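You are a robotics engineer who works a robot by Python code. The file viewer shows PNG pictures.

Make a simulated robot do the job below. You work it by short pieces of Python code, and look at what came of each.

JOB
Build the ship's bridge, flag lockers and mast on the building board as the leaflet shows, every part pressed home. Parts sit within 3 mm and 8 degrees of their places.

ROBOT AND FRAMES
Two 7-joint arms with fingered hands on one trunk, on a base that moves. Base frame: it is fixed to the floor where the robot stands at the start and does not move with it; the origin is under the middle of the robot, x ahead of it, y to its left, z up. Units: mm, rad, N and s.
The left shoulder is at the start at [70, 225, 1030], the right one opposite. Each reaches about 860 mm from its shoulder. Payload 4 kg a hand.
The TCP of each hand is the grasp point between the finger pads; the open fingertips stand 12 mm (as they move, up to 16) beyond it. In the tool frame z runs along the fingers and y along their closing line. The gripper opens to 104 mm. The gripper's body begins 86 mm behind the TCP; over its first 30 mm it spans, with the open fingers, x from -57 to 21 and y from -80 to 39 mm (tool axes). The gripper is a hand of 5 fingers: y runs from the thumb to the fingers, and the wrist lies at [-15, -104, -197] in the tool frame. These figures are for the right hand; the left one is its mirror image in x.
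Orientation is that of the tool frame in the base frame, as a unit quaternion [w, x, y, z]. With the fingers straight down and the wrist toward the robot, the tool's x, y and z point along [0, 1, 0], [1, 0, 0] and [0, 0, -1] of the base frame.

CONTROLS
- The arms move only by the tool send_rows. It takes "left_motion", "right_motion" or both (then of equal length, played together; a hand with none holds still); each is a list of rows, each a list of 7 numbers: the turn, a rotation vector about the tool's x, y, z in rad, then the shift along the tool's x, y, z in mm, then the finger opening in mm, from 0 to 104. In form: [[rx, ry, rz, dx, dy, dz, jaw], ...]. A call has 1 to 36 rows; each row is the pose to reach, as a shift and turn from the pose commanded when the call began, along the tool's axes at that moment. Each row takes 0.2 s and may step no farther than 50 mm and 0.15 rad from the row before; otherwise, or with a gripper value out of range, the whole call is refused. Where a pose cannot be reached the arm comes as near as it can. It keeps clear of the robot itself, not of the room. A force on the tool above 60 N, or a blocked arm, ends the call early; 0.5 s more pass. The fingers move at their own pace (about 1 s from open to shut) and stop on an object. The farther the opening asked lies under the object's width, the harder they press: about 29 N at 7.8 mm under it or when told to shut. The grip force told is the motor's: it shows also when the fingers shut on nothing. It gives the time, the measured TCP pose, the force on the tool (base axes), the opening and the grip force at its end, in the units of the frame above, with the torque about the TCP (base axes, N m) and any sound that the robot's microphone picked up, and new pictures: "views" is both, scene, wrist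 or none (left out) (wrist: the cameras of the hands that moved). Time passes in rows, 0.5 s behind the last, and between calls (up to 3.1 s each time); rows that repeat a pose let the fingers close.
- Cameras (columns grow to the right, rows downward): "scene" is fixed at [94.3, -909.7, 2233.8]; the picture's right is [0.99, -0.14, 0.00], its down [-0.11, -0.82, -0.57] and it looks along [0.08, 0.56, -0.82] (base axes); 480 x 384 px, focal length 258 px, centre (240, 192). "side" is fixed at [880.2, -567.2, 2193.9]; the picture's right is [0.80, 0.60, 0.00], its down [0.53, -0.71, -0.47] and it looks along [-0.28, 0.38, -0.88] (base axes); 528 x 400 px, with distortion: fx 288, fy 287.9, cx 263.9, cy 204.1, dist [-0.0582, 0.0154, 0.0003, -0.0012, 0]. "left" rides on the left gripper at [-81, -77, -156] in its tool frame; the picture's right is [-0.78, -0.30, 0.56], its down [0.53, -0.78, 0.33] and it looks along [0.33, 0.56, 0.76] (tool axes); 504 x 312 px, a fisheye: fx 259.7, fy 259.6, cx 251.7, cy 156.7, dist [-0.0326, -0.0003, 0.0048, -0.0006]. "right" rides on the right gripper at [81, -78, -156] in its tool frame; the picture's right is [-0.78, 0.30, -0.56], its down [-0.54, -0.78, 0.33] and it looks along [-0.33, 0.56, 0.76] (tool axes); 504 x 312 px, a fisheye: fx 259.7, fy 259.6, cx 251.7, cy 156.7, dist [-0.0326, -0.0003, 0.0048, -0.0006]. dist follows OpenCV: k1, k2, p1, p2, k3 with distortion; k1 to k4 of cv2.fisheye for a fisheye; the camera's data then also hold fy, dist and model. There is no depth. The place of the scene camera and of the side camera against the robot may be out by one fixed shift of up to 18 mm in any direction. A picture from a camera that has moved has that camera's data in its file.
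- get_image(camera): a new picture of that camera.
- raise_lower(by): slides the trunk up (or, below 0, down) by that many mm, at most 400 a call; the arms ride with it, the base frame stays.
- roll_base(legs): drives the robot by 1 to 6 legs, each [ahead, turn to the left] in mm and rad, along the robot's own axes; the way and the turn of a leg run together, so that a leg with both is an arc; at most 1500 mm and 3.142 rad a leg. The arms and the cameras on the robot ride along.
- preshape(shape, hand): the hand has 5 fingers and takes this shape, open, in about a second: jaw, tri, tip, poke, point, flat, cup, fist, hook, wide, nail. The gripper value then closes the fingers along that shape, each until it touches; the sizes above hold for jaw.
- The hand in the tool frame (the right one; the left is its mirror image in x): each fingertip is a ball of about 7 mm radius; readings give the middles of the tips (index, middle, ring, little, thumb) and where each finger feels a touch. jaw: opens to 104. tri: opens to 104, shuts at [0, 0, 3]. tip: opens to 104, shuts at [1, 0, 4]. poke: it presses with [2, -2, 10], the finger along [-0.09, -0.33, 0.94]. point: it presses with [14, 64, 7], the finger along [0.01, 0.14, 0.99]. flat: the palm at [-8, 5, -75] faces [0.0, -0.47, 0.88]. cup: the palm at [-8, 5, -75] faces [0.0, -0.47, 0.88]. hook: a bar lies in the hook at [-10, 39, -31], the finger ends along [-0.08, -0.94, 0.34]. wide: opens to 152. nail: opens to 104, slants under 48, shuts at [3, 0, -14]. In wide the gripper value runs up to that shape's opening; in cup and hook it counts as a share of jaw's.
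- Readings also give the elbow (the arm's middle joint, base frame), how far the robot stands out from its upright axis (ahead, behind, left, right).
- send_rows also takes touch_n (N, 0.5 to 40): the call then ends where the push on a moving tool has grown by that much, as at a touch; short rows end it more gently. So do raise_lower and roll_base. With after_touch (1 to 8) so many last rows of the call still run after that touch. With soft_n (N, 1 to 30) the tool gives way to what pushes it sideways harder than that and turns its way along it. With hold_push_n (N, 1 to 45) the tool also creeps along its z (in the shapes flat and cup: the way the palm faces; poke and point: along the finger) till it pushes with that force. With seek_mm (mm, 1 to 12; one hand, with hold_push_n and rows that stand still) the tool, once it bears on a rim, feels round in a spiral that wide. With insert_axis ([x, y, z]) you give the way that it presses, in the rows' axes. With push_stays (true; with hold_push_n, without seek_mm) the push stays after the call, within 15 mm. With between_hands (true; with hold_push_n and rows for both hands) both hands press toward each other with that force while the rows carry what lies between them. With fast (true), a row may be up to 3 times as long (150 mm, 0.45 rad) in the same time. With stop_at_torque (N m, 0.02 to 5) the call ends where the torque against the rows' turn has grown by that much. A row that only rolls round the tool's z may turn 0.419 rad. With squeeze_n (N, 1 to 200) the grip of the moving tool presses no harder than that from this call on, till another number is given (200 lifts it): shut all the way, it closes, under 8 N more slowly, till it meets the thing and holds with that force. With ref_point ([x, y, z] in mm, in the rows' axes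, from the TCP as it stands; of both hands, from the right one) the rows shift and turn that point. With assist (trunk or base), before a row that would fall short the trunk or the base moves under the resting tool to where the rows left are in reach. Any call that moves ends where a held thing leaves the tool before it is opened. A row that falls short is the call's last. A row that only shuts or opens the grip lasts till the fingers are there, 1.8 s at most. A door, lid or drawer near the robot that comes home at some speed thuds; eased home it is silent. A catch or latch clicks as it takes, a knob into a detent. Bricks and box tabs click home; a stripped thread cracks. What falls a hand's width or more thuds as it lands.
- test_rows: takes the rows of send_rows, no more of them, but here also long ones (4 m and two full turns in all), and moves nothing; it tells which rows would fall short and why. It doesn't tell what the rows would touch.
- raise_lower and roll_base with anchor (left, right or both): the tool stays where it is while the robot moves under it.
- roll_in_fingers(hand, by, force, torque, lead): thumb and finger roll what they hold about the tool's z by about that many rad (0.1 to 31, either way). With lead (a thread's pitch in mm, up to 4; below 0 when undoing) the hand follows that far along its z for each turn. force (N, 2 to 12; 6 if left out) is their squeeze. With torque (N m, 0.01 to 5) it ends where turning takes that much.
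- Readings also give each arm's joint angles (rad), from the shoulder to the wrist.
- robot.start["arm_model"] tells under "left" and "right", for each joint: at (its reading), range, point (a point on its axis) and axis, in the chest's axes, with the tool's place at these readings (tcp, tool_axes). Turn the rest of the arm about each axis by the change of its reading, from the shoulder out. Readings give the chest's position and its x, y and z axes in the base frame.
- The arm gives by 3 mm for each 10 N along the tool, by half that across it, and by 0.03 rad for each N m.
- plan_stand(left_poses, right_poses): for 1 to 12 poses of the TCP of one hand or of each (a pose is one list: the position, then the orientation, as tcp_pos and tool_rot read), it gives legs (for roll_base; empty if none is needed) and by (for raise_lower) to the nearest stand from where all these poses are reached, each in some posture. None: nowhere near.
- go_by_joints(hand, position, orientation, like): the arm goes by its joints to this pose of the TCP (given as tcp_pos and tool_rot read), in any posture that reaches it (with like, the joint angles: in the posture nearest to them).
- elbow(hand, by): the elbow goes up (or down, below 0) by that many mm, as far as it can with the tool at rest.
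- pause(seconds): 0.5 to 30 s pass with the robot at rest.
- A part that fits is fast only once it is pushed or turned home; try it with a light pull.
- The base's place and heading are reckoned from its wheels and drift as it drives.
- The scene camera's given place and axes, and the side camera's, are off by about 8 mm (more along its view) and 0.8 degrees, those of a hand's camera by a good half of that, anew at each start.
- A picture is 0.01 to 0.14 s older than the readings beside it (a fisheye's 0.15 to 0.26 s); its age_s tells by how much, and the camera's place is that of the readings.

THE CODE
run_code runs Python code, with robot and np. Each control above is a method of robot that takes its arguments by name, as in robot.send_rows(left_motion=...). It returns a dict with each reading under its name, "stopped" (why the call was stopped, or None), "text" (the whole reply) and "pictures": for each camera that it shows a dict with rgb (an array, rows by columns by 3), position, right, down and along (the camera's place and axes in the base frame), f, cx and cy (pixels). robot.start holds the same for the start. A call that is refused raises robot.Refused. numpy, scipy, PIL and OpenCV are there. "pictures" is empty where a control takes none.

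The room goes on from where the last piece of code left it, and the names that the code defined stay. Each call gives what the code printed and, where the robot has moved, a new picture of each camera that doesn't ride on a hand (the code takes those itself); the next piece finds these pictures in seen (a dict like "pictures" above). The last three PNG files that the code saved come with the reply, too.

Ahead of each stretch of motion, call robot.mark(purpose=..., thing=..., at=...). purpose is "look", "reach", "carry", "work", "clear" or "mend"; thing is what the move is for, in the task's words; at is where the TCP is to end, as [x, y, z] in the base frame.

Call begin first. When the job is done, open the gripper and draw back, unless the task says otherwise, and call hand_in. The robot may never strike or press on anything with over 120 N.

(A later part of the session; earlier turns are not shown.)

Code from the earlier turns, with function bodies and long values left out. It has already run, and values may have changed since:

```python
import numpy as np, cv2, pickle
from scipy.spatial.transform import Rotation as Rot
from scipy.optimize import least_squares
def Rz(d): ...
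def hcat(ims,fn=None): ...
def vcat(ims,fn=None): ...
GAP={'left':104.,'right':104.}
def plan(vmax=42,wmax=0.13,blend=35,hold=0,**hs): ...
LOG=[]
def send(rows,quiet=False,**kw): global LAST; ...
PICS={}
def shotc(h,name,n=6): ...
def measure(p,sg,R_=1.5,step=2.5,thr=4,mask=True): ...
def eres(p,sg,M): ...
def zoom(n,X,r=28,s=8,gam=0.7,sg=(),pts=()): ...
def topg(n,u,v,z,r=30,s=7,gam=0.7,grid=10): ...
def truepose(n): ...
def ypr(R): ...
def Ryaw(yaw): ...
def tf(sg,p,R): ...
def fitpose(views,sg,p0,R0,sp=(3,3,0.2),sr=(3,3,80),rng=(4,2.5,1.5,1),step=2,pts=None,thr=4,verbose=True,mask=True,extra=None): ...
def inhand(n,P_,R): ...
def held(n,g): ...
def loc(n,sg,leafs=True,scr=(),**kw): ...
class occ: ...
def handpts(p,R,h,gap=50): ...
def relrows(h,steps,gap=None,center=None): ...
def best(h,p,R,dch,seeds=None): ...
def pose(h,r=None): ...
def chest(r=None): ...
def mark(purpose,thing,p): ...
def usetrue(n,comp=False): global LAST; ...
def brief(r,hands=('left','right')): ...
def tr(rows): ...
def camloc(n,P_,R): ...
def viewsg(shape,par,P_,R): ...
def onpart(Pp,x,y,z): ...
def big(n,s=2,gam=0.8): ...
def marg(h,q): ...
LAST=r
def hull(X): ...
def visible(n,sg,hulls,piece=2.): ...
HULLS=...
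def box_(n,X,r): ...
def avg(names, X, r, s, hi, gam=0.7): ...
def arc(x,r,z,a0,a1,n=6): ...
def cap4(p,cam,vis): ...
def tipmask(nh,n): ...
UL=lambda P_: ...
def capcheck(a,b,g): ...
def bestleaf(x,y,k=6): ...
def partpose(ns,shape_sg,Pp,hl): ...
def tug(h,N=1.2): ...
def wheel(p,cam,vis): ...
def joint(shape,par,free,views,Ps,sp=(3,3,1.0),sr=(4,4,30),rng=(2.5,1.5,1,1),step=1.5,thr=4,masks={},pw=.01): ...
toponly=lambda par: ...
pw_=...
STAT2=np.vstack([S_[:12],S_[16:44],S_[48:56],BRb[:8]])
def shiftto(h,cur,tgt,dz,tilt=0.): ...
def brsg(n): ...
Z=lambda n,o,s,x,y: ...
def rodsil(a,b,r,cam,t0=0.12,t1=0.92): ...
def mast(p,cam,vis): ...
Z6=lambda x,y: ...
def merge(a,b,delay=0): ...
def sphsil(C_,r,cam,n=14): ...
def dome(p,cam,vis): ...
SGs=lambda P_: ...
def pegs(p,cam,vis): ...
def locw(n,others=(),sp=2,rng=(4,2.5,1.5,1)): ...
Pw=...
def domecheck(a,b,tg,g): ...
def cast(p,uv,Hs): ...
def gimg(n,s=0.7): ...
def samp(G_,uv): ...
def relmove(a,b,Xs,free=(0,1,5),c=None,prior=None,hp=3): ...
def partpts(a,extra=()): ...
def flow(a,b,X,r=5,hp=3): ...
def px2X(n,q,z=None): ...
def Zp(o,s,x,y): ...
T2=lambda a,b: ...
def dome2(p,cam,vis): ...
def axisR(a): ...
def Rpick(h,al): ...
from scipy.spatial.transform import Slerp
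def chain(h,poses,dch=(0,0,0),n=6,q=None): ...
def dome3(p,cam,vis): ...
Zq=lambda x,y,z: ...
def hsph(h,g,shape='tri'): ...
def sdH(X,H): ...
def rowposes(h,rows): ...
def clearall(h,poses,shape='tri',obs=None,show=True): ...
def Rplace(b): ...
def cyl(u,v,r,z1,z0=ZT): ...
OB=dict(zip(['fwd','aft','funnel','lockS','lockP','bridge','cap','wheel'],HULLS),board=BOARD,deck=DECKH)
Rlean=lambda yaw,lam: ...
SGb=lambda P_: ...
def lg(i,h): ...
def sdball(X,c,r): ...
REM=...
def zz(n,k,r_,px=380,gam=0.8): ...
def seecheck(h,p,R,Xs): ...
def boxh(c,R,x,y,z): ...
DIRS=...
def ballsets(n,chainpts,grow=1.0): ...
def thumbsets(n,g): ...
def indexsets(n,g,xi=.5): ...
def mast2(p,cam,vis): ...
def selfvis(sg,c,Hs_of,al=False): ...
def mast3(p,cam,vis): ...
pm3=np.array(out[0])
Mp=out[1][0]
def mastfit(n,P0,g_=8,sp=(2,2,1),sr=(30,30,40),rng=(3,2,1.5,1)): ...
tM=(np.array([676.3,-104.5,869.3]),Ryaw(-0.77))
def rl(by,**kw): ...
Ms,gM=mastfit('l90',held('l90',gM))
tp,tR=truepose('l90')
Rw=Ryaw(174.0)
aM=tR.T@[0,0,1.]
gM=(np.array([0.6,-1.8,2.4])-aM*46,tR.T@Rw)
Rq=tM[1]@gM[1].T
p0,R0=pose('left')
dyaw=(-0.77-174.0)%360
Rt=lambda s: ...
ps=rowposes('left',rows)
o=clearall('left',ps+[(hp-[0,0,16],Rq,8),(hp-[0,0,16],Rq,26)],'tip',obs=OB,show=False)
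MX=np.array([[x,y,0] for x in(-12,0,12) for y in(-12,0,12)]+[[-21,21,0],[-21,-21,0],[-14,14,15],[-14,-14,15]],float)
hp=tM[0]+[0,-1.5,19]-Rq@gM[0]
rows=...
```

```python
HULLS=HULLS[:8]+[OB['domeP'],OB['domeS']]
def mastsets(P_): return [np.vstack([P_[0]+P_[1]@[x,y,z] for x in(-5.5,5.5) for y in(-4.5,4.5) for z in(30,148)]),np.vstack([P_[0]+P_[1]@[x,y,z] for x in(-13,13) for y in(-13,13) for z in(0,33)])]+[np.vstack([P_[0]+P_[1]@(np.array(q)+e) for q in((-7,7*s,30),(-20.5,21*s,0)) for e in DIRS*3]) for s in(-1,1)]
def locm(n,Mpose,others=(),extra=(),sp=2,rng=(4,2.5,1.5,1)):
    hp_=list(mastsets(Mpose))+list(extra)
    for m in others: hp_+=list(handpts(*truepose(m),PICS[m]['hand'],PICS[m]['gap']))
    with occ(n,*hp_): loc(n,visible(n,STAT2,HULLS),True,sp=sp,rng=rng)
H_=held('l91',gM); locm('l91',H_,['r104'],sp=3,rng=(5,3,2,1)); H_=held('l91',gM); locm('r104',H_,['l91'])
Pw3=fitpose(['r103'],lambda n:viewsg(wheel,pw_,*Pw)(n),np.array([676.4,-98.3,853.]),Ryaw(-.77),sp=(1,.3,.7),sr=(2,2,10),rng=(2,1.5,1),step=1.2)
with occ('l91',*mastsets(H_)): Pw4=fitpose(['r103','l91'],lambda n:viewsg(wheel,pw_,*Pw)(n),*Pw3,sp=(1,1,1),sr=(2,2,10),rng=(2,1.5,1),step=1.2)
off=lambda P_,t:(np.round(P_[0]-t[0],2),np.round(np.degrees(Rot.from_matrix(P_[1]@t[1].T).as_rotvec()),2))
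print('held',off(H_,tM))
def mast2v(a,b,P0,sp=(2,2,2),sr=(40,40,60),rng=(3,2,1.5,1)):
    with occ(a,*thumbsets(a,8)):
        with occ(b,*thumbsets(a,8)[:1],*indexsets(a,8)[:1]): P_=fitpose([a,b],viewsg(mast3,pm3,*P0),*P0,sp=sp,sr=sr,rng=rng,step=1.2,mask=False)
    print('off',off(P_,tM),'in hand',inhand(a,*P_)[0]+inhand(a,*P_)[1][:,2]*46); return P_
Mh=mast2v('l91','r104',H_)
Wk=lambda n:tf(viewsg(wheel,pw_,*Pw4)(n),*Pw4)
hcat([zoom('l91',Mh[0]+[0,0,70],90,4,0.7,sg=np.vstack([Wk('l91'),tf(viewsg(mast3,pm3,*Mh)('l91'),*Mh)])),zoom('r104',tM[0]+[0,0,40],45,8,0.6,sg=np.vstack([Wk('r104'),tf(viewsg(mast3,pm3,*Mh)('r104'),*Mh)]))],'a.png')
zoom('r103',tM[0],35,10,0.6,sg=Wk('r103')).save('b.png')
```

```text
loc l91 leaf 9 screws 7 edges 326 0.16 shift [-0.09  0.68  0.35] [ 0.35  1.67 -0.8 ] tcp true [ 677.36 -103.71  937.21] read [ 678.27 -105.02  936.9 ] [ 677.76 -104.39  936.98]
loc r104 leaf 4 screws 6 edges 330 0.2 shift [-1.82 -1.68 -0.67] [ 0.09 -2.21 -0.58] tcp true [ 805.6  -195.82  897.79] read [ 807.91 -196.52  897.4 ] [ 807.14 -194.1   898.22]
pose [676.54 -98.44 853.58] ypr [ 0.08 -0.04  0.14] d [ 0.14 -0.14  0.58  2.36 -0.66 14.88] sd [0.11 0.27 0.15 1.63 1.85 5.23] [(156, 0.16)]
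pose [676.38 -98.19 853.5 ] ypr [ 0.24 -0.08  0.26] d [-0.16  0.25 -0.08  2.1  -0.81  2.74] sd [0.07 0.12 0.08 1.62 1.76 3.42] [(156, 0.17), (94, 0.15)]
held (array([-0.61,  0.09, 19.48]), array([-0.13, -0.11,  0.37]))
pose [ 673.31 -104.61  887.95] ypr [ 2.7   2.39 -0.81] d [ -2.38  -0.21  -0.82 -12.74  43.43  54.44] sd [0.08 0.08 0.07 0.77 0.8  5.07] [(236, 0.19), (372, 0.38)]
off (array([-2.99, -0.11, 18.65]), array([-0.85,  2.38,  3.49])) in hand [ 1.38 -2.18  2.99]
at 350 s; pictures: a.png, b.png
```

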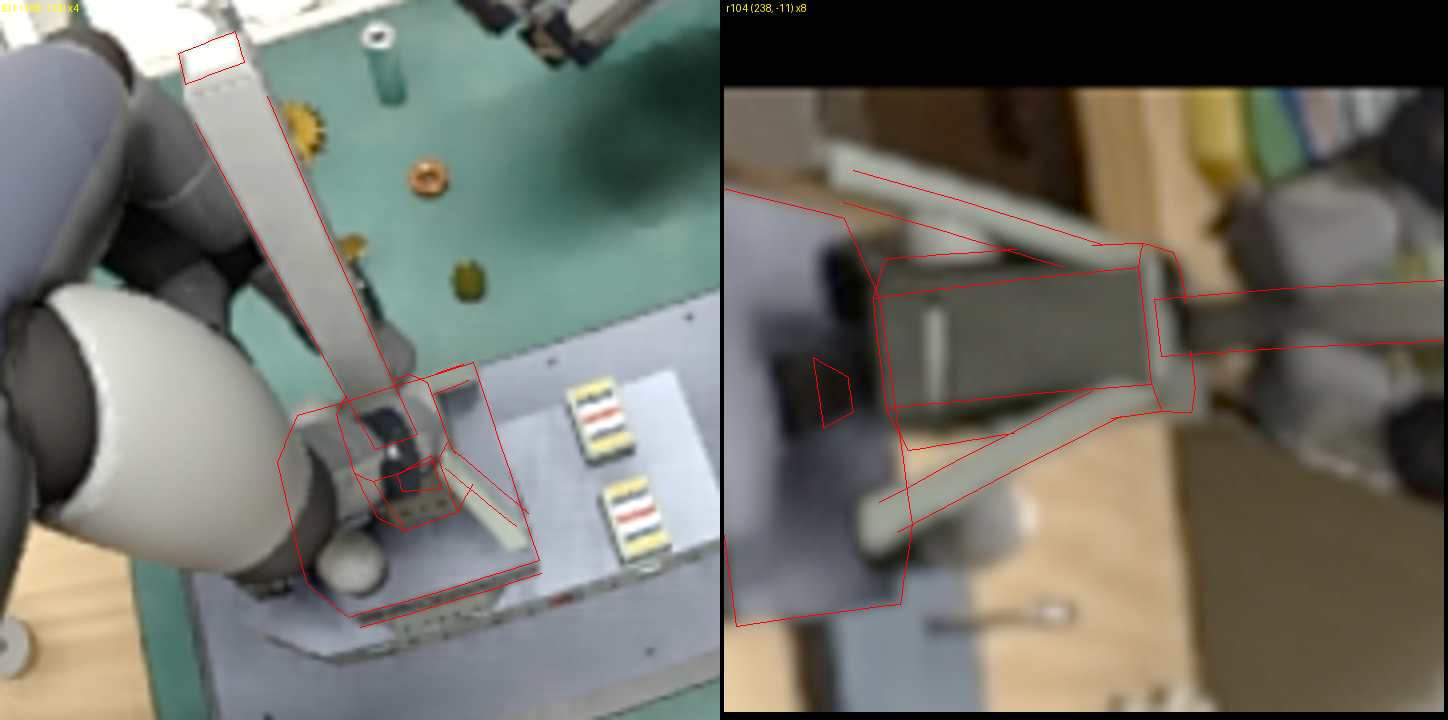

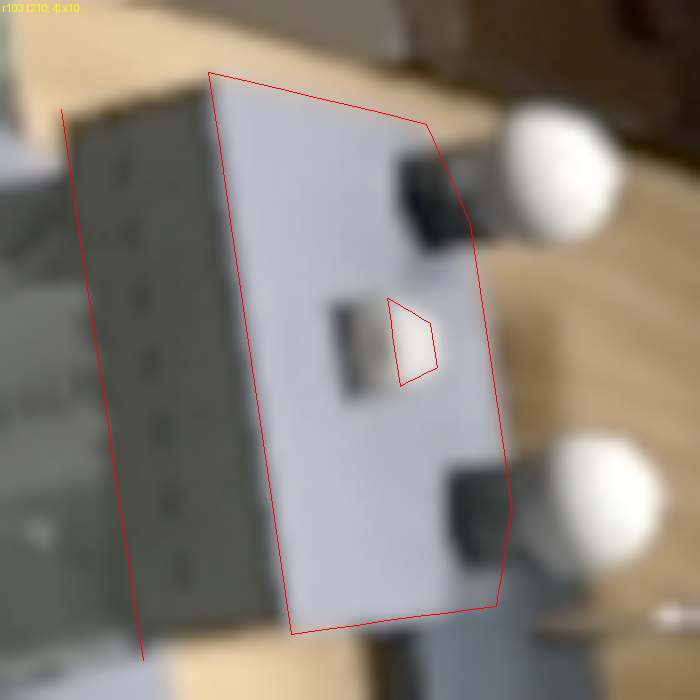

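```python
q=pm3.copy(); q[5]=21; q[6]=4; q[16]=22; q[15]=-20.5
mk_={'l91':thumbsets('l91',8),'r104':thumbsets('l91',8)[:1]+indexsets('l91',8)[:1]}
P0=(Mh[0]+[-.5,0,0],Rz(-2)@Mh[1])
# joint() masks by the hand outline too, so fit the held views with my own loop
def joint2(shape,par,free,groups,Ps,sps,srs,masks={},nomask=(),rng=(2.5,1.5,1,1),step=1.2,thr=4,pw=0.05):
    par=np.array(par,float); par0=par.copy(); D=np.zeros((len(Ps),6))
    pos=lambda i,d:(Ps[i][0]+d[:3],Rot.from_rotvec(d[3:]/1000).as_matrix()@Ps[i][1])
    for R_ in rng:
        VS={}; Ms={}
        for i,G_ in enumerate(groups):
            for n in G_:
                P_=pos(i,D[i]); sg,VS[n]=shape(par,camloc(n,*P_),None)
                with occ(n,*masks.get(n,())): Ms[n]=measure(PICS[n],tf(np.array(sg),*P_),R_,step,thr,n not in nomask)
        def res(x,split=False):
            p=par.copy(); p[free]=x[:len(free)]; Dx=x[len(free):].reshape(-1,6); o=[]
            for i,G_ in enumerate(groups):
                P_=pos(i,Dx[i])
                for n in G_: o.append(eres(PICS[n],tf(np.array(shape(p,None,VS[n])[0]),*P_),Ms[n]))
            if split: return o
            return np.concatenate([e/0.25 for e in o]+[(Dx[i]/np.r_[sps[i],srs[i]]) for i in range(len(Ps))]+[(p-par0)[free]*pw*10])
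        s=least_squares(res,np.r_[par[free],D.ravel()],loss='soft_l1'); par[free]=s.x[:len(free)]; D=s.x[len(free):].reshape(-1,6)
    print('par',par,[(len(e),round(float(np.median(abs(e))),2) if len(e) else 0) for e in res(s.x,True)])
    return par,[pos(i,D[i]) for i in range(len(Ps))]
pm4,(Mp2,Mh)=joint2(mast3,q,[0,1,2,3,4,5,6,7,8,10,12,13,15,16,17],[['l84','r88','r84','l46'],['l91','r104']],[Mp,P0],[(2,2,.7),(2,2,2)],[(1,1,30),(40,40,60)],masks=mk_,nomask=('l91','r104'),rng=(3,2,1.5,1))
print(off(Mh,tM))
hcat([zoom('l91',Mh[0]+[0,0,70],90,4,0.7,sg=tf(viewsg(mast3,pm4,*Mh)('l91'),*Mh)),zoom('r104',tM[0]+[0,0,40],45,8,0.6,sg=tf(viewsg(mast3,pm4,*Mh)('r104'),*Mh))],'a.png')
hcat([zoom(n,Mp2[0]+[0,0,16],25,12,0.7,sg=tf(viewsg(mast3,pm4,*Mp2)(n),*Mp2)) for n in('l84','r88')],'b.png')
```

```text
par [ 32.42  20.38  20.14   2.95  22.57  23.23   3.8    8.89   7.1  141.   147.16   0.89  -5.68   7.4   30.   -18.82  21.34   2.57] [(234, 0.2), (217, 0.33), (90, 0.31), (598, 0.24), (250, 0.17), (392, 0.25)]
(array([-3.51, -0.14, 18.46]), array([-0.86,  2.71,  1.97]))
at 350 s; pictures: a.png, b.png
```

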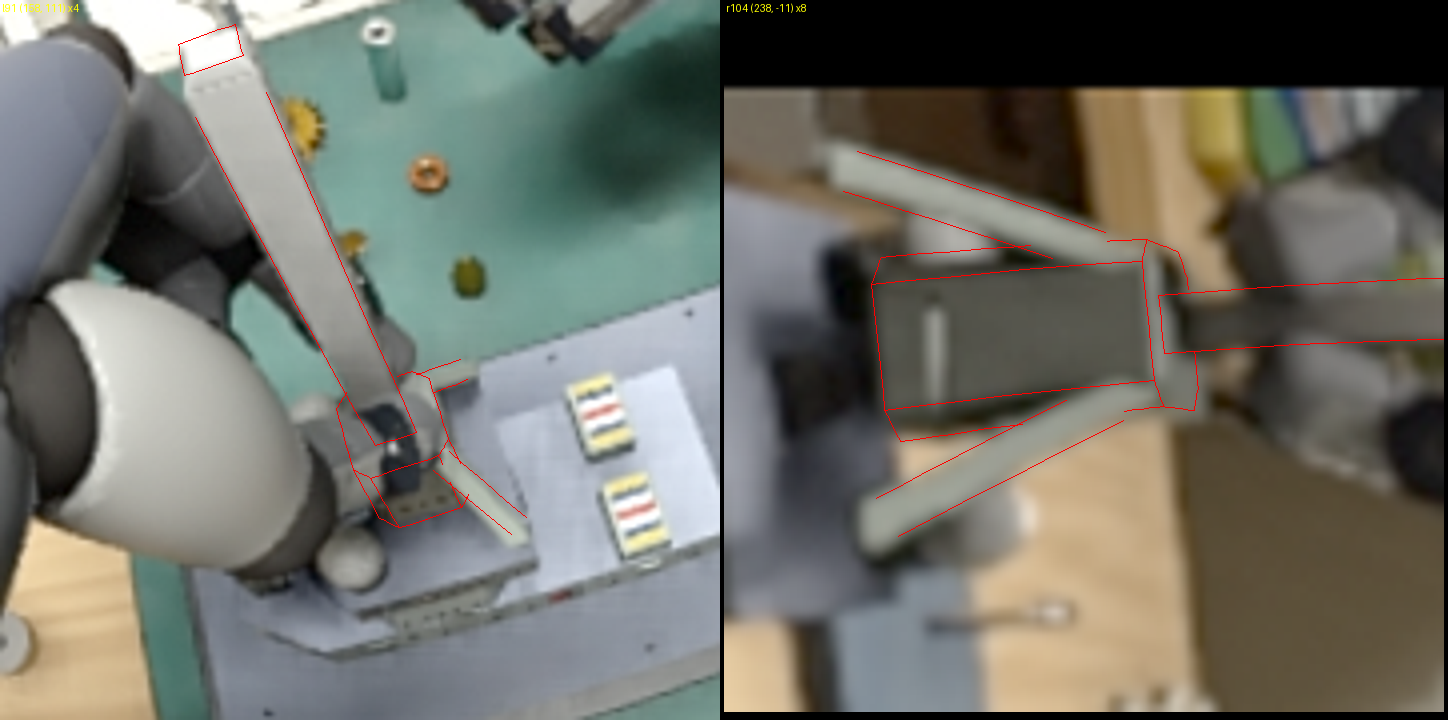

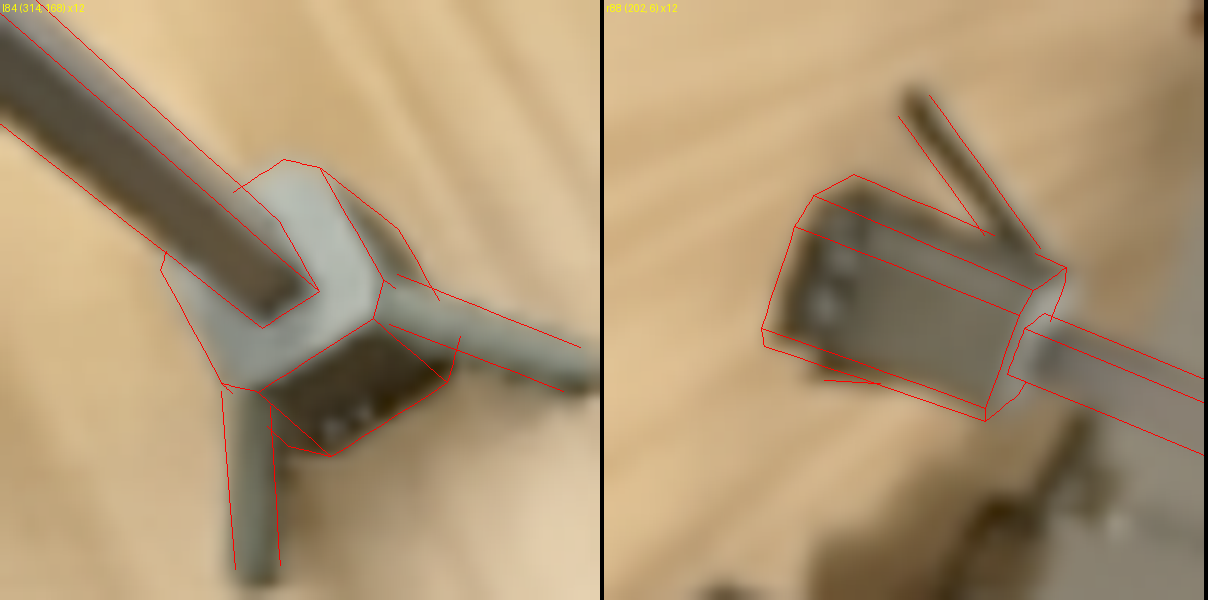

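```python
tM=(np.array([676.4,-104.35,869.6]),Ryaw(-0.4)); pm3=pm4
gM=inhand('l91',*Mh); usetrue('l91')
shiftto('left',Mh,tM,9.5,tilt=1)
def mastcheck(a,b,**kw):
    shotc('left',a,4); shotc('right',b,4); H_=held(a,gM); locm(a,H_,[b]); H_=held(a,gM); locm(b,H_,[a]); print('held',off(H_,tM))
    P_=mast2v(a,b,H_,sp=(1,1,1),sr=(15,15,30),rng=(2,1.5,1))
    hcat([zoom(a,P_[0]+[0,0,70],90,4,0.7,sg=np.vstack([Wk(a),tf(viewsg(mast3,pm3,*P_)(a),*P_)])),zoom(b,tM[0]+[0,0,30],45,8,0.6,sg=np.vstack([Wk(b),tf(viewsg(mast3,pm3,*P_)(b),*P_)]))],'a.png')
    return P_
Mh=mastcheck('l92','r105')
```

```text
true l91 [ 677.36 -103.71  937.21] [  3.49  -0.1  -25.24]
shift [ 3.61  0.29 -8.66] turn [ 0.87 -2.71 -1.6 ]
t 350.7 stopped  
  left T [ 679.35 -104.08  929.4 ] ypr [  1.67  -2.89 -24.78] F [ 0.39 -0.1   0.1 ] Fm [0.09 0.02 0.1 ] gap 2.6 grip 7.6 q [0.288, 0.784, -1.269, 2.271, -0.183, -1.108, 1.672] 
   touch [[-1.0, 2.9, 3.9], None, None, None, [-0.7, -4.3, 3.4]]
loc l92 leaf 6 screws 7 edges 340 0.16 shift [-0.36 -0.47  0.75] [ 1.19  0.66 -2.06] tcp true [ 678.61 -104.57  929.84] read [ 679.35 -104.08  929.4 ] [ 679.09 -104.14  929.13]
loc r105 leaf 4 screws 6 edges 330 0.2 shift [-1.89 -1.42 -0.5 ] [-0.44 -2.09 -0.66] tcp true [ 805.51 -195.71  897.78] read [ 807.79 -196.59  897.3 ] [ 807.12 -194.18  898.13]
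held (array([ 0.09, -0.39, 10.62]), array([-0.11, -0.14, -0.23]))
pose [ 675.93 -104.19  879.97] ypr [-1.66  1.13  0.26] d [ -0.56   0.55  -0.26   6.84  22.07 -18.12] sd [0.08 0.08 0.07 0.75 0.75 5.14] [(245, 0.21), (396, 0.32)]
off (array([-0.47,  0.16, 10.37]), array([ 0.28,  1.13, -1.27])) in hand [ 1.76 -1.97  3.36]
at 351 s; pictures: scene, side, a.png
```

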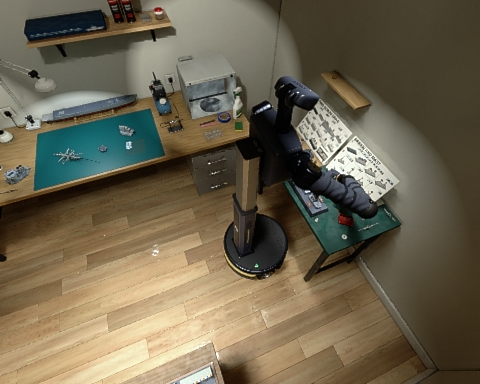

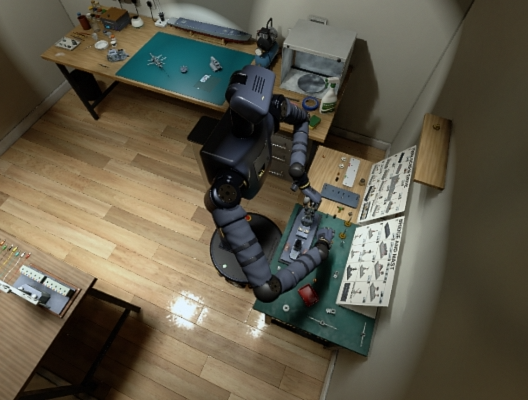

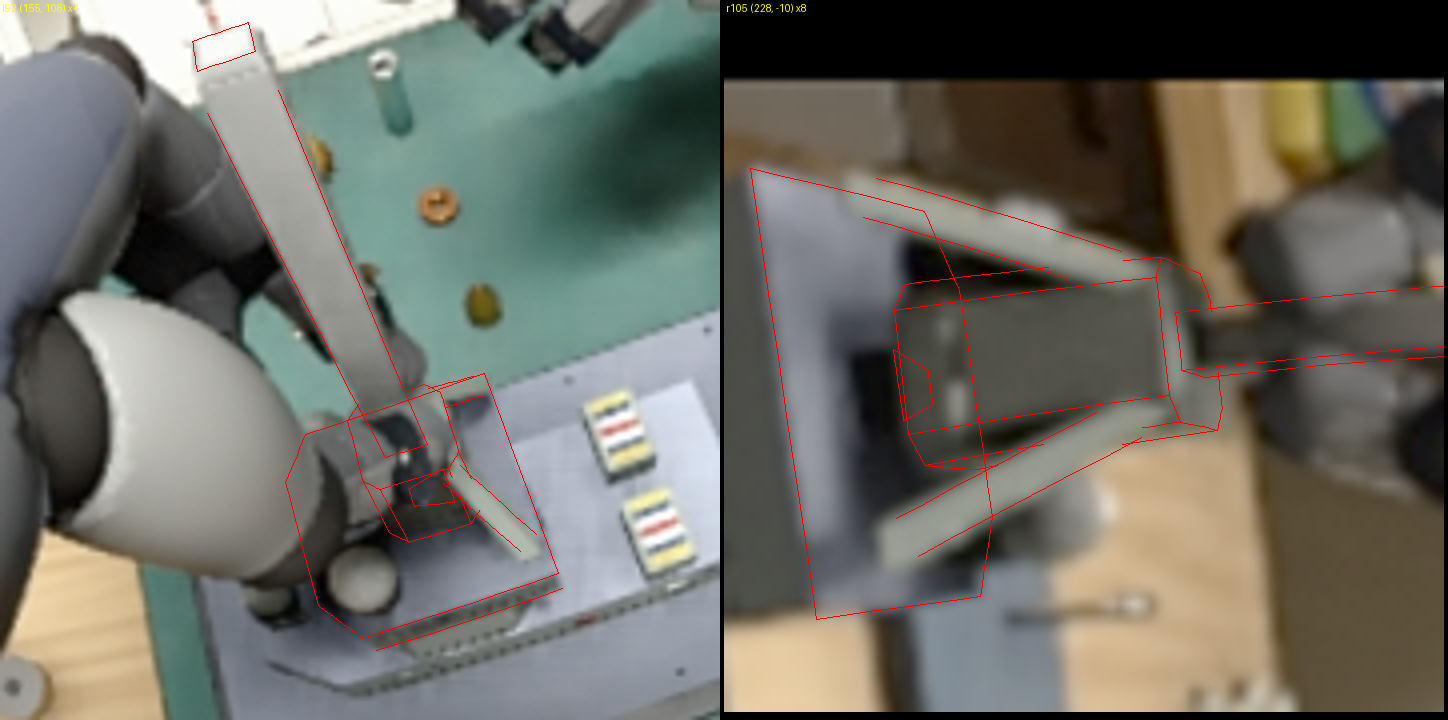

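```python
gM=inhand('l92',*Mh); usetrue('l92')
d=tM[0]-Mh[0]; rv=Rot.from_matrix(tM[1]@Mh[1].T).as_rotvec()+[0,-0.006,0]
zs=[1,2,3.2,4.5,6,7.5,8.7,9.6]+list(np.arange(10.3,15,0.65))
mark('work','mast',pose('left')[0]+[0,0,-10.4])
r=send(relrows('left',[([d[0]+.2,d[1],-z],rv) for z in zs],center=Mh[0]),touch_n=3.8)
Mh=mastcheck('l93','r106')
```

```text
true l92 [ 678.61 -104.57  929.84] [  1.65  -2.98 -24.61]
t 353.5 stopped stopped in row 12 (left hand): the force on the tool changed by as much as was asked; the  HEARD snap
  left T [ 677.31 -104.35  920.7 ] ypr [  3.22  -4.15 -24.84] F [ 0.89 -0.14  1.7 ] Fm  gap 2.5 grip 7.0 q [0.248, 0.77, -1.269, 2.244, -0.262, -1.098, 1.703] 
   touch [[-1.0, 3.6, 3.3], None, None, None, [-0.6, -4.1, 3.1]]
loc l93 leaf 6 screws 7 edges 352 0.15 shift [-2.16  1.03  0.03] [ 0.73  0.83 -1.93] tcp true [ 677.33 -104.28  920.42] read [ 677.31 -104.35  920.7 ] [ 679.61 -105.27  920.47]
loc r106 leaf 4 screws 6 edges 333 0.2 shift [-1.78 -1.31 -0.59] [-0.63 -2.43 -0.63] tcp true [ 805.43 -195.65  897.71] read [ 807.67 -196.66  897.4 ] [ 806.9  -194.23  898.15]
held (array([-0.62,  0.33,  0.9 ]), array([ 0.19, -0.18,  0.07]))
pose [ 676.2  -104.06  870.58] ypr [-1.08 -0.16  0.19] d [  0.41  -0.04   0.08  -0.01   0.3  -13.08] sd [0.07 0.08 0.07 0.7  0.72 4.53] [(250, 0.23), (403, 0.3)]
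off (array([-0.2 ,  0.29,  0.98]), array([ 0.19, -0.17, -0.68])) in hand [ 1.68 -1.55  3.34]
at 354 s; pictures: scene, side, a.png
```

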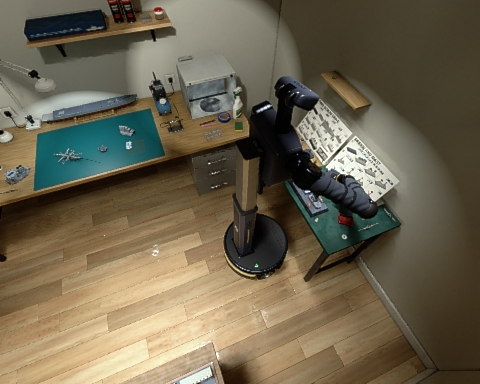

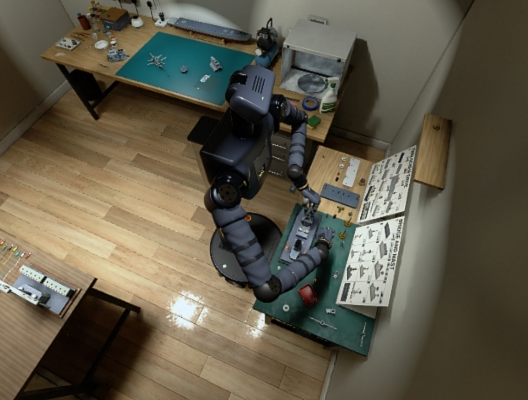

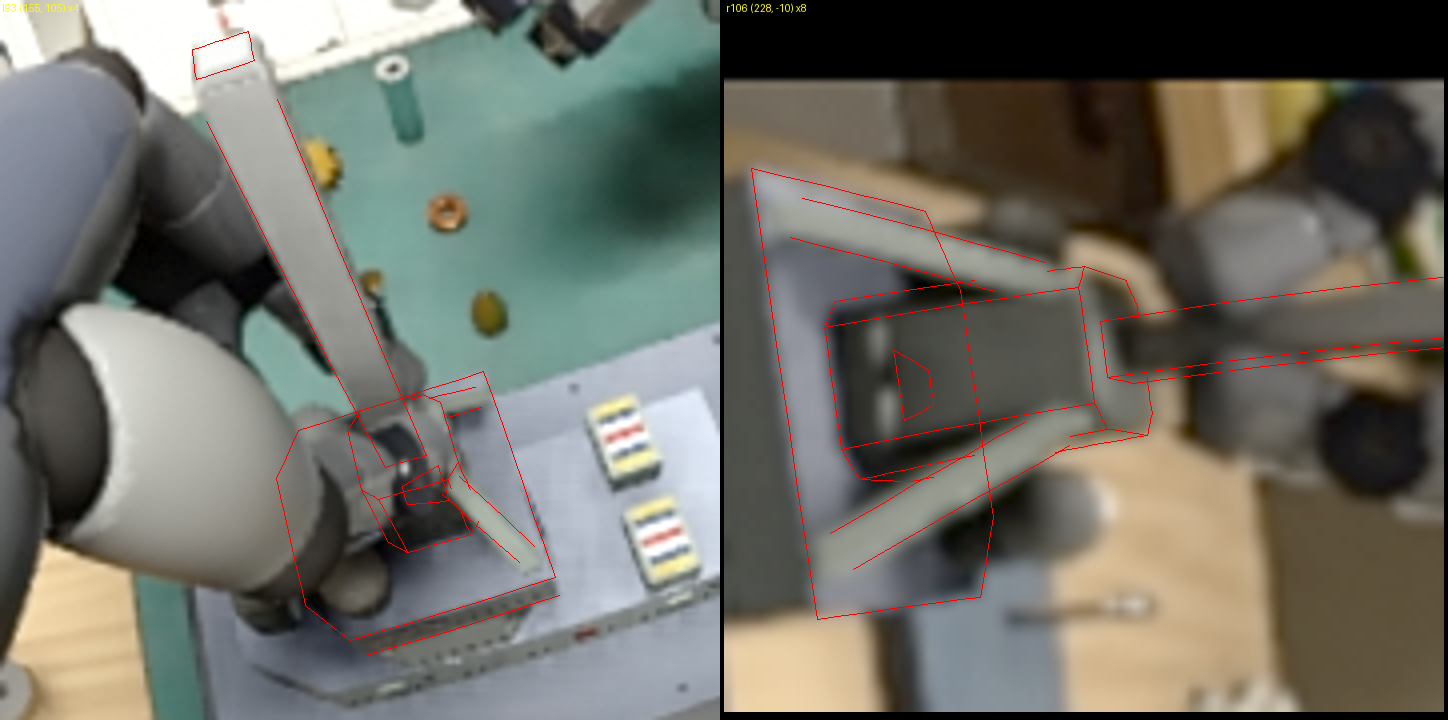

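```python
MAp=(np.array([676.25,-104.1,870.4]),Ryaw(-0.77))
ims=[]
for k,r_ in(('platB',45),('lyard',80)):
    X=REM[k]
    ims.append(hcat([topg(n,X[0],X[1],784,r_,int(400/2/r_+.5),0.8) for n in (('l93','r43','r16') if k=='platB' else ('l93','r22','r4'))]))
vcat(ims,'a.png')
hcat([zoom('l93',np.array(REM['platB'],float),18,14,0.9),zoom('l93',np.array(REM['lyard'],float),28,9,0.9),zoom('l93',np.array(REM['topm'],float),18,14,0.9)],'b.png')
```

```text
at 354 s; pictures: a.png, b.png
```

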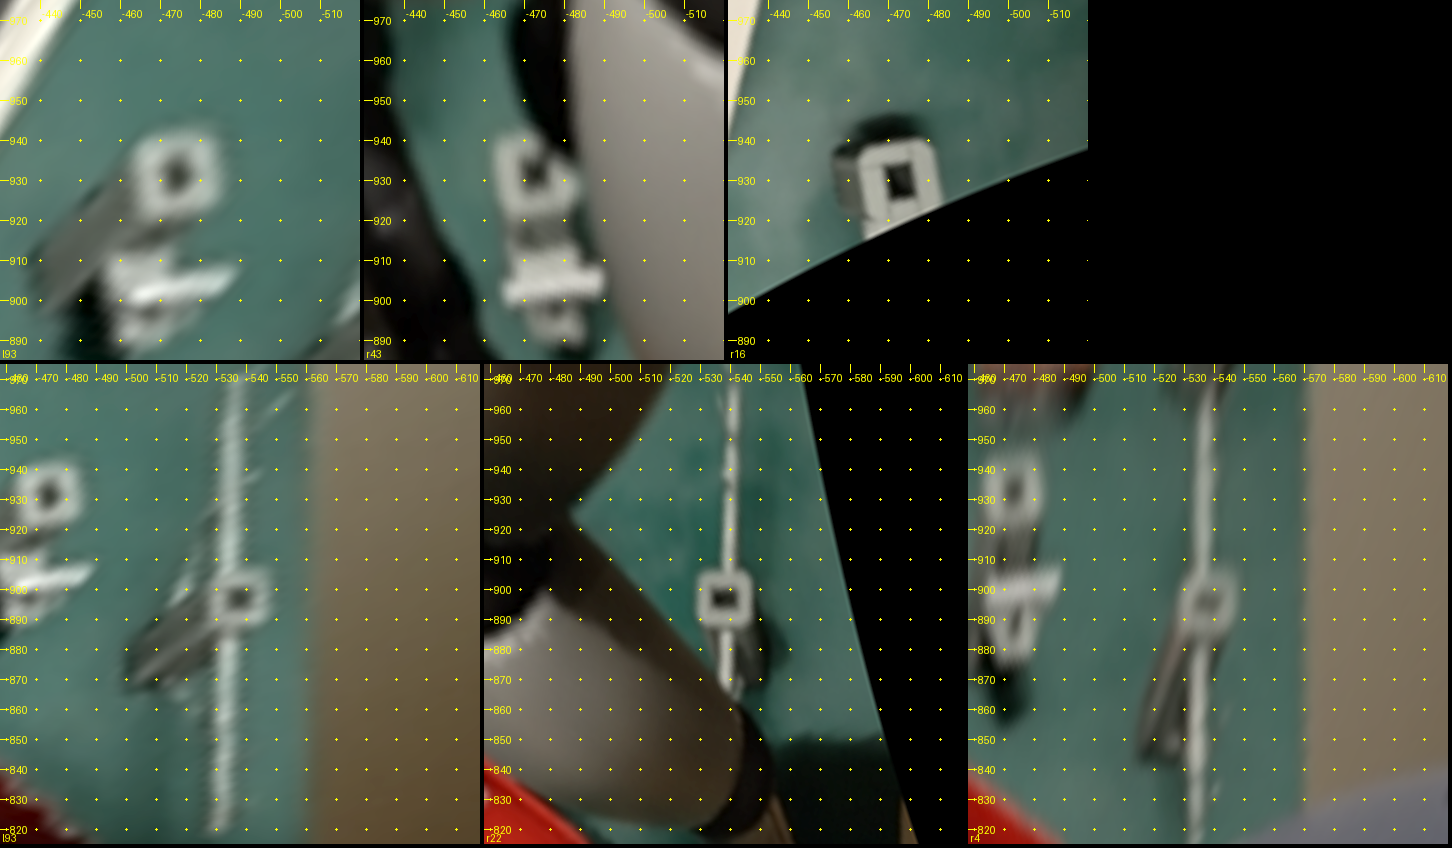

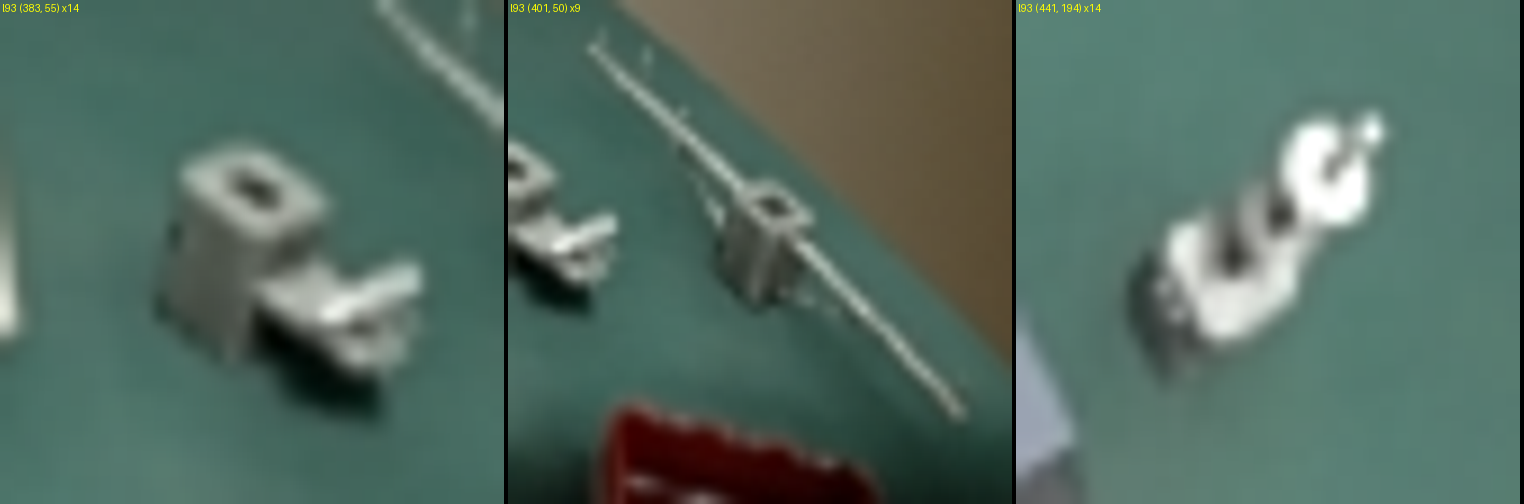

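```python
print(chest() if callable(chest) else chest)
def feas(h,p,R,dzs):
    o=[]
    for dz in dzs:
        q,e,er,el,m=best(h,p,R,(0,0,dz),seeds=[LAST[h+'_joint angles'],[1,.4,-1.5,1.3,1.4,-1,-.7],[.9,.1,-1.5,1.9,.2,-1.7,1.5],[.5,.4,-1.2,2,0,-1.2,.5]])
        o.append('  x  ' if e+300*er>1 else '%d:%.2f'%marg(h,q))
    return ' '.join('%7s'%s for s in o)
dzs=[-320,-260,-200,-140,-80,0,60,95]; print(' '*28,' '.join('%7d'%d for d in dzs))
PT=np.array([676.25,-104.1,1017.5])
for lam in(8,16,25):
    print('B pick  lam',lam,'%14s'%'',feas('right',np.array([930.5,-473,778]),Rlean(98,-lam),dzs))
    print('B thread   ',lam,'%14s'%'',feas('right',PT+[0,0,32],Rlean(-.8,-lam),dzs))
    print('B seat     ',lam,'%14s'%'',feas('right',np.array([676.25,-104.1,920]),Rlean(-.8,-lam),dzs))
for lam in(25,):
    print('B pick -82 ',lam,'%14s'%'',feas('right',np.array([930.5,-473,778]),Rlean(-82,-lam),dzs))
    print('B thr 180  ',lam,'%14s'%'',feas('right',PT+[0,0,32],Rlean(179.2,-lam),dzs))
for lam in(8,-20):
    print('Y pick 88  ',lam,'%14s'%'',feas('right',np.array([896.5,-537.5,776]),Rlean(88.5,-lam),dzs))
    print('Y thread   ',lam,'%14s'%'',feas('right',PT+[0,0,30],Rlean(89.2,-lam),dzs))
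```

```text
(array([ 333.65, -155.23, 1347.5 ]), array([[ 1.  ,  0.01,  0.  ],
       [-0.01,  1.  ,  0.  ],
       [ 0.  ,  0.  ,  1.  ]]))
                                -320    -260    -200    -140     -80       0      60      95
B pick  lam 8                 6:0.28  6:0.31  4:0.22     x       x       x       x       x  
B thread    8                 4:0.44  4:0.32  4:0.24  4:0.19  4:0.19  4:0.25  6:0.33  4:0.41
B seat      8                 4:0.23  4:0.19  4:0.19  4:0.24  6:0.30  4:0.49  2:0.57  2:0.60
B pick  lam 16                    x       x       x       x       x       x       x       x  
B thread    16                 4:0.36  4:0.24  4:0.16  4:0.12  4:0.12  4:0.19  4:0.29  4:0.36
B seat      16                 4:0.15  4:0.11  4:0.12  4:0.18  4:0.27  4:0.45  4:0.61  2:0.69
B pick  lam 25                    x       x       x       x       x       x       x       x  
B thread    25                 4:0.27  4:0.16  4:0.08  4:0.04  4:0.05  4:0.14  4:0.25  4:0.33
B seat      25                 4:0.07  4:0.04  4:0.06  4:0.13  4:0.23  4:0.42  4:0.60  4:0.71
B pick -82  25                 6:0.27  6:0.35  6:0.46  2:0.56  6:0.68  2:0.57  2:0.50     x  
B thr 180   25                    x    6:0.00  6:0.04  6:0.11  6:0.16  6:0.20  2:0.19  2:0.17
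Y pick 88   8                 6:0.35  6:0.39  6:0.42  4:0.17     x       x       x       x  
Y thread    8                 6:0.66  4:0.56  4:0.48  4:0.44  4:0.44  4:0.49  4:0.58  4:0.64
Y pick 88   -20                 5:0.81  6:0.83  5:0.89  5:0.87  6:0.86  4:0.33     x       x  
Y thread    -20                 4:0.40  4:0.28  4:0.20  4:0.15  4:0.15  4:0.22  4:0.32  4:0.39
at 354 s; pictures: none, as the robot has not moved
```

```python
locw('r102'); print(truepose('r102')[0],truepose('r103')[0],ypr(truepose('r102')[1]),ypr(truepose('r103')[1]))
for i in range(len(LOG)-32,len(LOG)):
    d={l.split(': ')[0]:l.split(': ',1)[1] for l in LOG[i].split('\n') if ': ' in l}
    print(i,d['time'],d['chest position'],d['robot x, y, heading'],d['left_joint angles'],d['right_joint angles'])
```

```text
loc r102 leaf 2 screws 5 edges 287 0.21 shift [-1.92 -1.12 -0.14] [ 0.74 -1.87 -0.82] tcp true [ 805.39 -195.19  817.94] read [ 806.37 -196.1   819.  ] [ 807.03 -194.04  817.79]
[ 805.39 -195.19  817.94] [ 805.48 -195.78  898.33] [119.99   0.11 -34.66] [119.99   0.12 -34.51]
124 268.7 [362.9, -62.8, 1267.3] [362.7, -62.7, 0.262] [0.719, 1.531, -1.117, 1.84, 2.131, -1.114, -1.588] [0.846, 0.131, -1.635, 1.986, 0.194, -1.799, 1.641]
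125 270.2 [362.4, -62.9, 1267.2] [362.6, -62.7, 0.262] [0.719, 1.531, -1.115, 1.84, 2.131, -1.114, -1.587] [0.845, 0.133, -1.634, 1.984, 0.194, -1.796, 1.639]
126 272.1 [362.6, -62.6, 1267.3] [362.6, -62.7, 0.262] [0.719, 1.531, -1.117, 1.84, 2.131, -1.114, -1.588] [0.885, 0.131, -1.555, 1.99, 0.25, -1.813, 1.58]
127 283.1 [362.5, -62.6, 1266.9] [362.6, -62.7, 0.262] [0.719, 1.531, -1.115, 1.84, 2.133, -1.114, -1.587] [0.949, 0.237, -1.545, 1.262, 1.646, -0.855, -0.663]
128 284.6 [361.8, -61.6, 1269.1] [362.6, -62.7, 0.262] [0.719, 1.529, -1.117, 1.84, 2.131, -1.112, -1.588] [0.923, 0.202, -1.552, 1.166, 1.672, -0.826, -0.742]
129 286.7 [361.9, -61.7, 1269.1] [362.6, -62.7, 0.262] [0.719, 1.529, -1.117, 1.84, 2.131, -1.112, -1.588] [0.922, 0.213, -1.555, 1.187, 1.663, -0.82, -0.73]
130 288.3 [362.2, -61.4, 1269.1] [362.6, -62.7, 0.262] [0.719, 1.531, -1.117, 1.84, 2.131, -1.114, -1.588] [0.976, 0.239, -1.539, 1.272, 1.649, -0.857, -0.646]
131 291.8 [362.2, -61.6, 1268.6] [362.6, -62.7, 0.262] [0.719, 1.531, -1.117, 1.84, 2.131, -1.114, -1.588] [0.628, 0.469, -1.909, 2.133, -0.838, -1.009, 0.086]
132 292.9 [362.1, -61.5, 1268.6] [362.6, -62.7, 0.262] [0.719, 1.531, -1.117, 1.84, 2.131, -1.114, -1.587] [0.623, 0.475, -1.908, 2.115, -0.852, -0.993, 0.103]
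133 295.6 [362.3, -63.1, 1268.6] [362.6, -62.7, 0.262] [0.719, 1.531, -1.117, 1.84, 2.131, -1.114, -1.588] [0.609, 0.471, -1.908, 2.093, -0.871, -0.983, 0.119]
134 300.0 [362.5, -62.7, 1268.6] [362.6, -62.7, 0.262] [0.719, 1.531, -1.117, 1.84, 2.131, -1.114, -1.587] [0.702, -0.04, -1.459, 1.323, -0.07, -1.147, 0.501]
135 301.6 [362.4, -62.8, 1269.1] [362.6, -62.7, 0.262] [0.719, 1.531, -1.117, 1.84, 2.131, -1.114, -1.588] [0.73, -0.056, -1.524, 1.237, -0.054, -1.077, 0.562]
136 303.4 [362.5, -62.8, 1269.1] [362.6, -62.7, 0.262] [0.719, 1.531, -1.117, 1.84, 2.131, -1.114, -1.588] [0.726, -0.054, -1.525, 1.244, -0.056, -1.08, 0.564]
137 305.9 [362.5, -62.8, 1268.5] [362.6, -62.7, 0.262] [0.719, 1.531, -1.115, 1.84, 2.133, -1.114, -1.587] [0.871, 0.408, -1.627, 2.152, 0.26, -1.073, 0.11]
138 307.0 [362.5, -62.8, 1268.5] [362.6, -62.7, 0.262] [0.719, 1.531, -1.115, 1.84, 2.131, -1.114, -1.587] [0.862, 0.405, -1.63, 2.133, 0.25, -1.058, 0.108]
139 308.7 [362.5, -63.0, 1268.5] [362.6, -62.7, 0.262] [0.719, 1.531, -1.115, 1.84, 2.131, -1.114, -1.587] [0.862, 0.405, -1.63, 2.128, 0.251, -1.054, 0.106]
140 309.7 [362.5, -62.8, 1268.5] [362.6, -62.7, 0.262] [0.719, 1.531, -1.115, 1.84, 2.133, -1.114, -1.587] [0.859, 0.415, -1.632, 2.138, 0.246, -1.052, 0.106]
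141 313.0 [362.3, -63.0, 1268.5] [362.6, -62.7, 0.262] [0.719, 1.531, -1.115, 1.84, 2.133, -1.114, -1.587] [0.85, 0.412, -1.634, 2.124, 0.239, -1.042, 0.105]
142 317.8 [363.1, -63.8, 1267.7] [362.6, -62.7, 0.262] [0.719, 1.531, -1.115, 1.84, 2.133, -1.114, -1.587] [0.304, -0.044, -1.183, 2.04, -0.415, -2.005, 0.935]
143 320.2 [362.6, -63.7, 1267.6] [362.6, -62.7, 0.262] [0.719, 1.531, -1.115, 1.84, 2.133, -1.114, -1.587] [0.253, 0.024, -1.22, 1.927, -0.408, -1.841, 1.049]
144 321.8 [362.7, -63.7, 1267.6] [362.6, -62.7, 0.262] [0.719, 1.531, -1.115, 1.84, 2.133, -1.114, -1.587] [0.241, 0.033, -1.222, 1.895, -0.412, -1.801, 1.068]
145 323.6 [362.9, -63.6, 1267.6] [362.6, -62.7, 0.262] [0.719, 1.531, -1.115, 1.84, 2.133, -1.114, -1.587] [0.241, 0.033, -1.222, 1.895, -0.412, -1.799, 1.068]
146 325.2 [363.2, -63.5, 1267.6] [362.7, -62.7, 0.262] [0.719, 1.531, -1.115, 1.84, 2.133, -1.114, -1.587] [0.244, 0.028, -1.222, 1.901, -0.415, -1.81, 1.063]
147 328.4 [362.1, -62.4, 1267.8] [362.6, -62.7, 0.262] [0.719, 1.531, -1.115, 1.84, 2.133, -1.114, -1.587] [0.255, 0.035, -1.229, 1.89, -0.401, -1.806, 1.075]
148 334.3 [362.4, -62.2, 1267.9] [362.6, -62.7, 0.262] [0.719, 1.531, -1.115, 1.84, 2.131, -1.114, -1.587] [1.073, 0.672, -1.777, 1.639, 1.84, -0.38, -1.78]
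149 338.9 [362.4, -62.7, 1268.0] [362.6, -62.7, 0.262] [1.082, 0.885, -1.824, 1.761, 1.436, -1.724, -2.039] [1.073, 0.672, -1.778, 1.641, 1.838, -0.379, -1.778]
150 340.0 [362.4, -62.6, 1268.0] [362.6, -62.7, 0.262] [1.065, 0.881, -1.829, 1.742, 1.422, -1.705, -2.049] [1.073, 0.672, -1.778, 1.641, 1.838, -0.379, -1.778]
151 342.6 [362.4, -62.6, 1268.0] [362.6, -62.7, 0.262] [1.063, 0.88, -1.829, 1.735, 1.421, -1.703, -2.053] [1.073, 0.672, -1.778, 1.641, 1.838, -0.379, -1.778]
152 344.1 [362.2, -63.6, 1347.3] [362.6, -62.7, 0.262] [1.068, 0.878, -1.836, 1.737, 1.424, -1.702, -2.051] [1.084, 0.67, -1.792, 1.639, 1.854, -0.37, -1.787]
153 349.6 [362.2, -62.2, 1347.5] [362.6, -62.7, 0.262] [0.305, 0.782, -1.253, 2.295, -0.112, -1.154, 1.681] [1.084, 0.67, -1.792, 1.639, 1.854, -0.37, -1.789]
154 350.7 [362.2, -62.3, 1347.5] [362.6, -62.7, 0.262] [0.288, 0.784, -1.269, 2.271, -0.183, -1.108, 1.672] [1.084, 0.67, -1.792, 1.639, 1.854, -0.37, -1.789]
155 353.5 [362.0, -62.5, 1347.5] [362.6, -62.7, 0.262] [0.248, 0.77, -1.269, 2.244, -0.262, -1.098, 1.703] [1.084, 0.67, -1.792, 1.639, 1.854, -0.37, -1.789]
at 354 s; pictures: none, as the robot has not moved
```

```python
Xs=[(676,-104,z) for z in(880,950,1017,1080)]+[(600,-104,1045),(752,-104,1045)]
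for yaw in(-120,-135,-150):
  for lam in(40,55,70):
    R=Rlean(yaw,-lam); cam=np.array([690,95,1035.]); p=cam-R@[-81,-77,-156]
    c,uv,m=seecheck('left',p,R,Xs); q,e,er,el,mm=best('left',p,R,(0,0,-100),seeds=[[.7,1.5,-1.1,1.8,2.1,-1.1,-1.6],[1,.7,-1.8,1.6,1.8,-.4,-1.8]])
    print(yaw,lam,np.round(p),np.round(m),round(e,1),marg('left',q),np.round(q,1),np.round(el))
```

```text
-120 40 [792. -53. 968.] [ 58.  50.  48.  53. -41. -11.] 0.0 (4, 0.44) [ 0.6  0.9 -0.8  2.1  1.6 -0.9 -1.6] [ 540.  326. 1088.]
-120 55 [ 802.  -59. 1012.] [ 24.  27.  39.  60. -39. -21.] 0.0 (4, 0.35) [ 0.5  1.  -0.7  2.2  1.6 -0.7 -1.7] [ 518.  338. 1092.]
-120 70 [ 802.  -59. 1058.] [-15.  -1.  26.  59. -39.   4.] 0.0 (4, 0.28) [ 0.3  1.  -0.5  2.2  1.6 -0.7 -2. ] [ 484.  334. 1066.]
-135 40 [750. -74. 968.] [ 79.  27.   4.  36.  25. -36.] 0.0 (4, 0.43) [ 0.6  0.9 -0.8  2.1  1.7 -1.1 -1.8] [ 547.  318. 1082.]
-135 55 [ 759.  -83. 1012.] [77. 74. 18.  6. 24. -7.] 0.0 (4, 0.36) [ 0.4  0.9 -0.6  2.2  1.7 -1.  -1.9] [ 516.  315. 1057.]
-135 70 [ 759.  -83. 1058.] [38. 57. 47. -2. 18. -4.] 0.0 (4, 0.3) [ 0.3  0.8 -0.4  2.2  1.8 -1.  -2.2] [ 483.  307. 1032.]
-150 40 [704. -84. 968.] [ 56.  -7.  -6. -13.  32.   7.] 0.0 (4, 0.41) [ 0.7  0.9 -0.9  2.1  1.8 -1.2 -2. ] [ 555.  315. 1085.]
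-150 55 [ 710.  -94. 1012.] [113.  49. -21. -29.  29.  -8.] 0.0 (4, 0.36) [ 0.4  0.8 -0.6  2.2  1.9 -1.2 -2.1] [ 520.  307. 1049.]
-150 70 [ 710.  -94. 1058.] [ 90. 105.  29.   3.  43.  10.] 0.0 (4, 0.32) [ 0.2  0.7 -0.3  2.2  1.9 -1.2 -2.3] [ 486.  283. 1009.]
at 354 s; pictures: none, as the robot has not moved
```

```python
RL=Rlean(-126,-46); pL=np.array([682,150,1040.])-RL@[-81,-77,-156]; print(pL,seecheck('left',pL,RL,Xs)[2])
OB['post']=boxh(*MAp,(-4.5,4.5),(-3.6,3.6),(32,147.5)); OB['collar']=boxh(*MAp,(-11,11),(-11,11),(0,32.5))
OB['strut']=hull(np.array([onpart(MAp,x,y,z) for x,y,z in((-4,10,32),(-4,-10,32),(-9,9,32),(-9,-9,32),(-22,24,0),(-22,-24,0),(-10,24,0),(-10,-24,0))]))
TK=-110; pL0=pL-[0,0,TK]
p0,R0=usetrue('l93'); GAP['left']=30; Rm=Slerp([0,1],Rot.from_matrix([R0,RL]))
rowsL=plan(left=[(p0+[0,45,18],R0,30),(np.array([705,10,1000.]),Rm(.2).as_matrix(),30),(np.array([760,20,1070.]),Rm(.65).as_matrix(),30),(pL0,RL,30)],hold=1,blend=20,vmax=36,wmax=0.145)
rowsL['left_motion']=[[0,0,0,0,0,0,30]]*2+rowsL['left_motion']
clearall('left',rowposes('left',rowsL),'tip',obs=OB); ok=tr(rowsL)
```

```text
[773.05 -11.33 989.9 ] [ 73.97  52.75  34.68  40.36  11.84 -26.08]
true l93 [ 677.33 -104.28  920.42] [  3.    -4.29 -24.75]
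[ 677. -104.  920.] [ 0.09 -0.41 -0.91] 30 (4, 'collar', [0, -24, 3])
[ 677. -104.  920.] [ 0.09 -0.41 -0.91] 30 (4, 'collar', [0, -24, 3])
[677. -86. 928.] [ 0.09 -0.41 -0.91] 30 (10, 'post', [0, -24, 3])
[679. -57. 941.] [ 0.09 -0.41 -0.91] 30 (25, 'collar', [0, -24, 3])
[687. -35. 960.] [ 0.12 -0.38 -0.92] 30 (49, 'collar', [0, 22, 4])
[695. -14. 978.] [ 0.15 -0.35 -0.92] 30 (69, 'collar', [0, 22, 4])
[704.   7. 997.] [ 0.18 -0.33 -0.93] 30 (86, 'post', [-10, 44, -32])
[ 711.   11. 1008.] [ 0.22 -0.3  -0.93] 30 (85, 'post', [-10, 44, -32])
[ 719.   13. 1018.] [ 0.26 -0.29 -0.92] 30 (82, 'post', [-10, 44, -32])
[ 726.   14. 1027.] [ 0.29 -0.27 -0.92] 30 (79, 'post', [-10, 44, -32])
[ 734.   15. 1037.] [ 0.33 -0.27 -0.9 ] 30 (77, 'post', [-10, 44, -32])
[ 741.   17. 1046.] [ 0.37 -0.26 -0.89] 30 (76, 'post', [-10, 44, -32])
[ 749.   18. 1056.] [ 0.41 -0.27 -0.87] 30 (76, 'post', [-10, 44, -32])
[ 756.   19. 1065.] [ 0.45 -0.28 -0.85] 30 (79, 'post', [-10, 44, -32])
[ 761.   17. 1073.] [ 0.48 -0.29 -0.83] 30 (77, 'post', [-8, 40, -25])
[ 763.   12. 1078.] [ 0.51 -0.31 -0.8 ] 30 (75, 'post', [-6, 36, -17])
[ 766.    6. 1083.] [ 0.53 -0.33 -0.78] 30 (72, 'post', [-4, 33, -10])
[ 768.    1. 1088.] [ 0.56 -0.35 -0.75] 30 (70, 'post', [-3, 29, -5])
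[ 770.   -5. 1093.] [ 0.57 -0.38 -0.73] 30 (70, 'post', [-2, 26, -1])
[ 772.   -9. 1098.] [ 0.58 -0.41 -0.71] 30 (72, 'post', [-2, 26, -1])
[ 773.  -11. 1100.] [ 0.58 -0.42 -0.69] 30 (74, 'post', [-2, 26, -1])
[ 773.  -11. 1100.] [ 0.58 -0.42 -0.69] 30 (74, 'post', [-2, 26, -1])
22 rows; every row is in reach
at 354 s; pictures: scene, side
```

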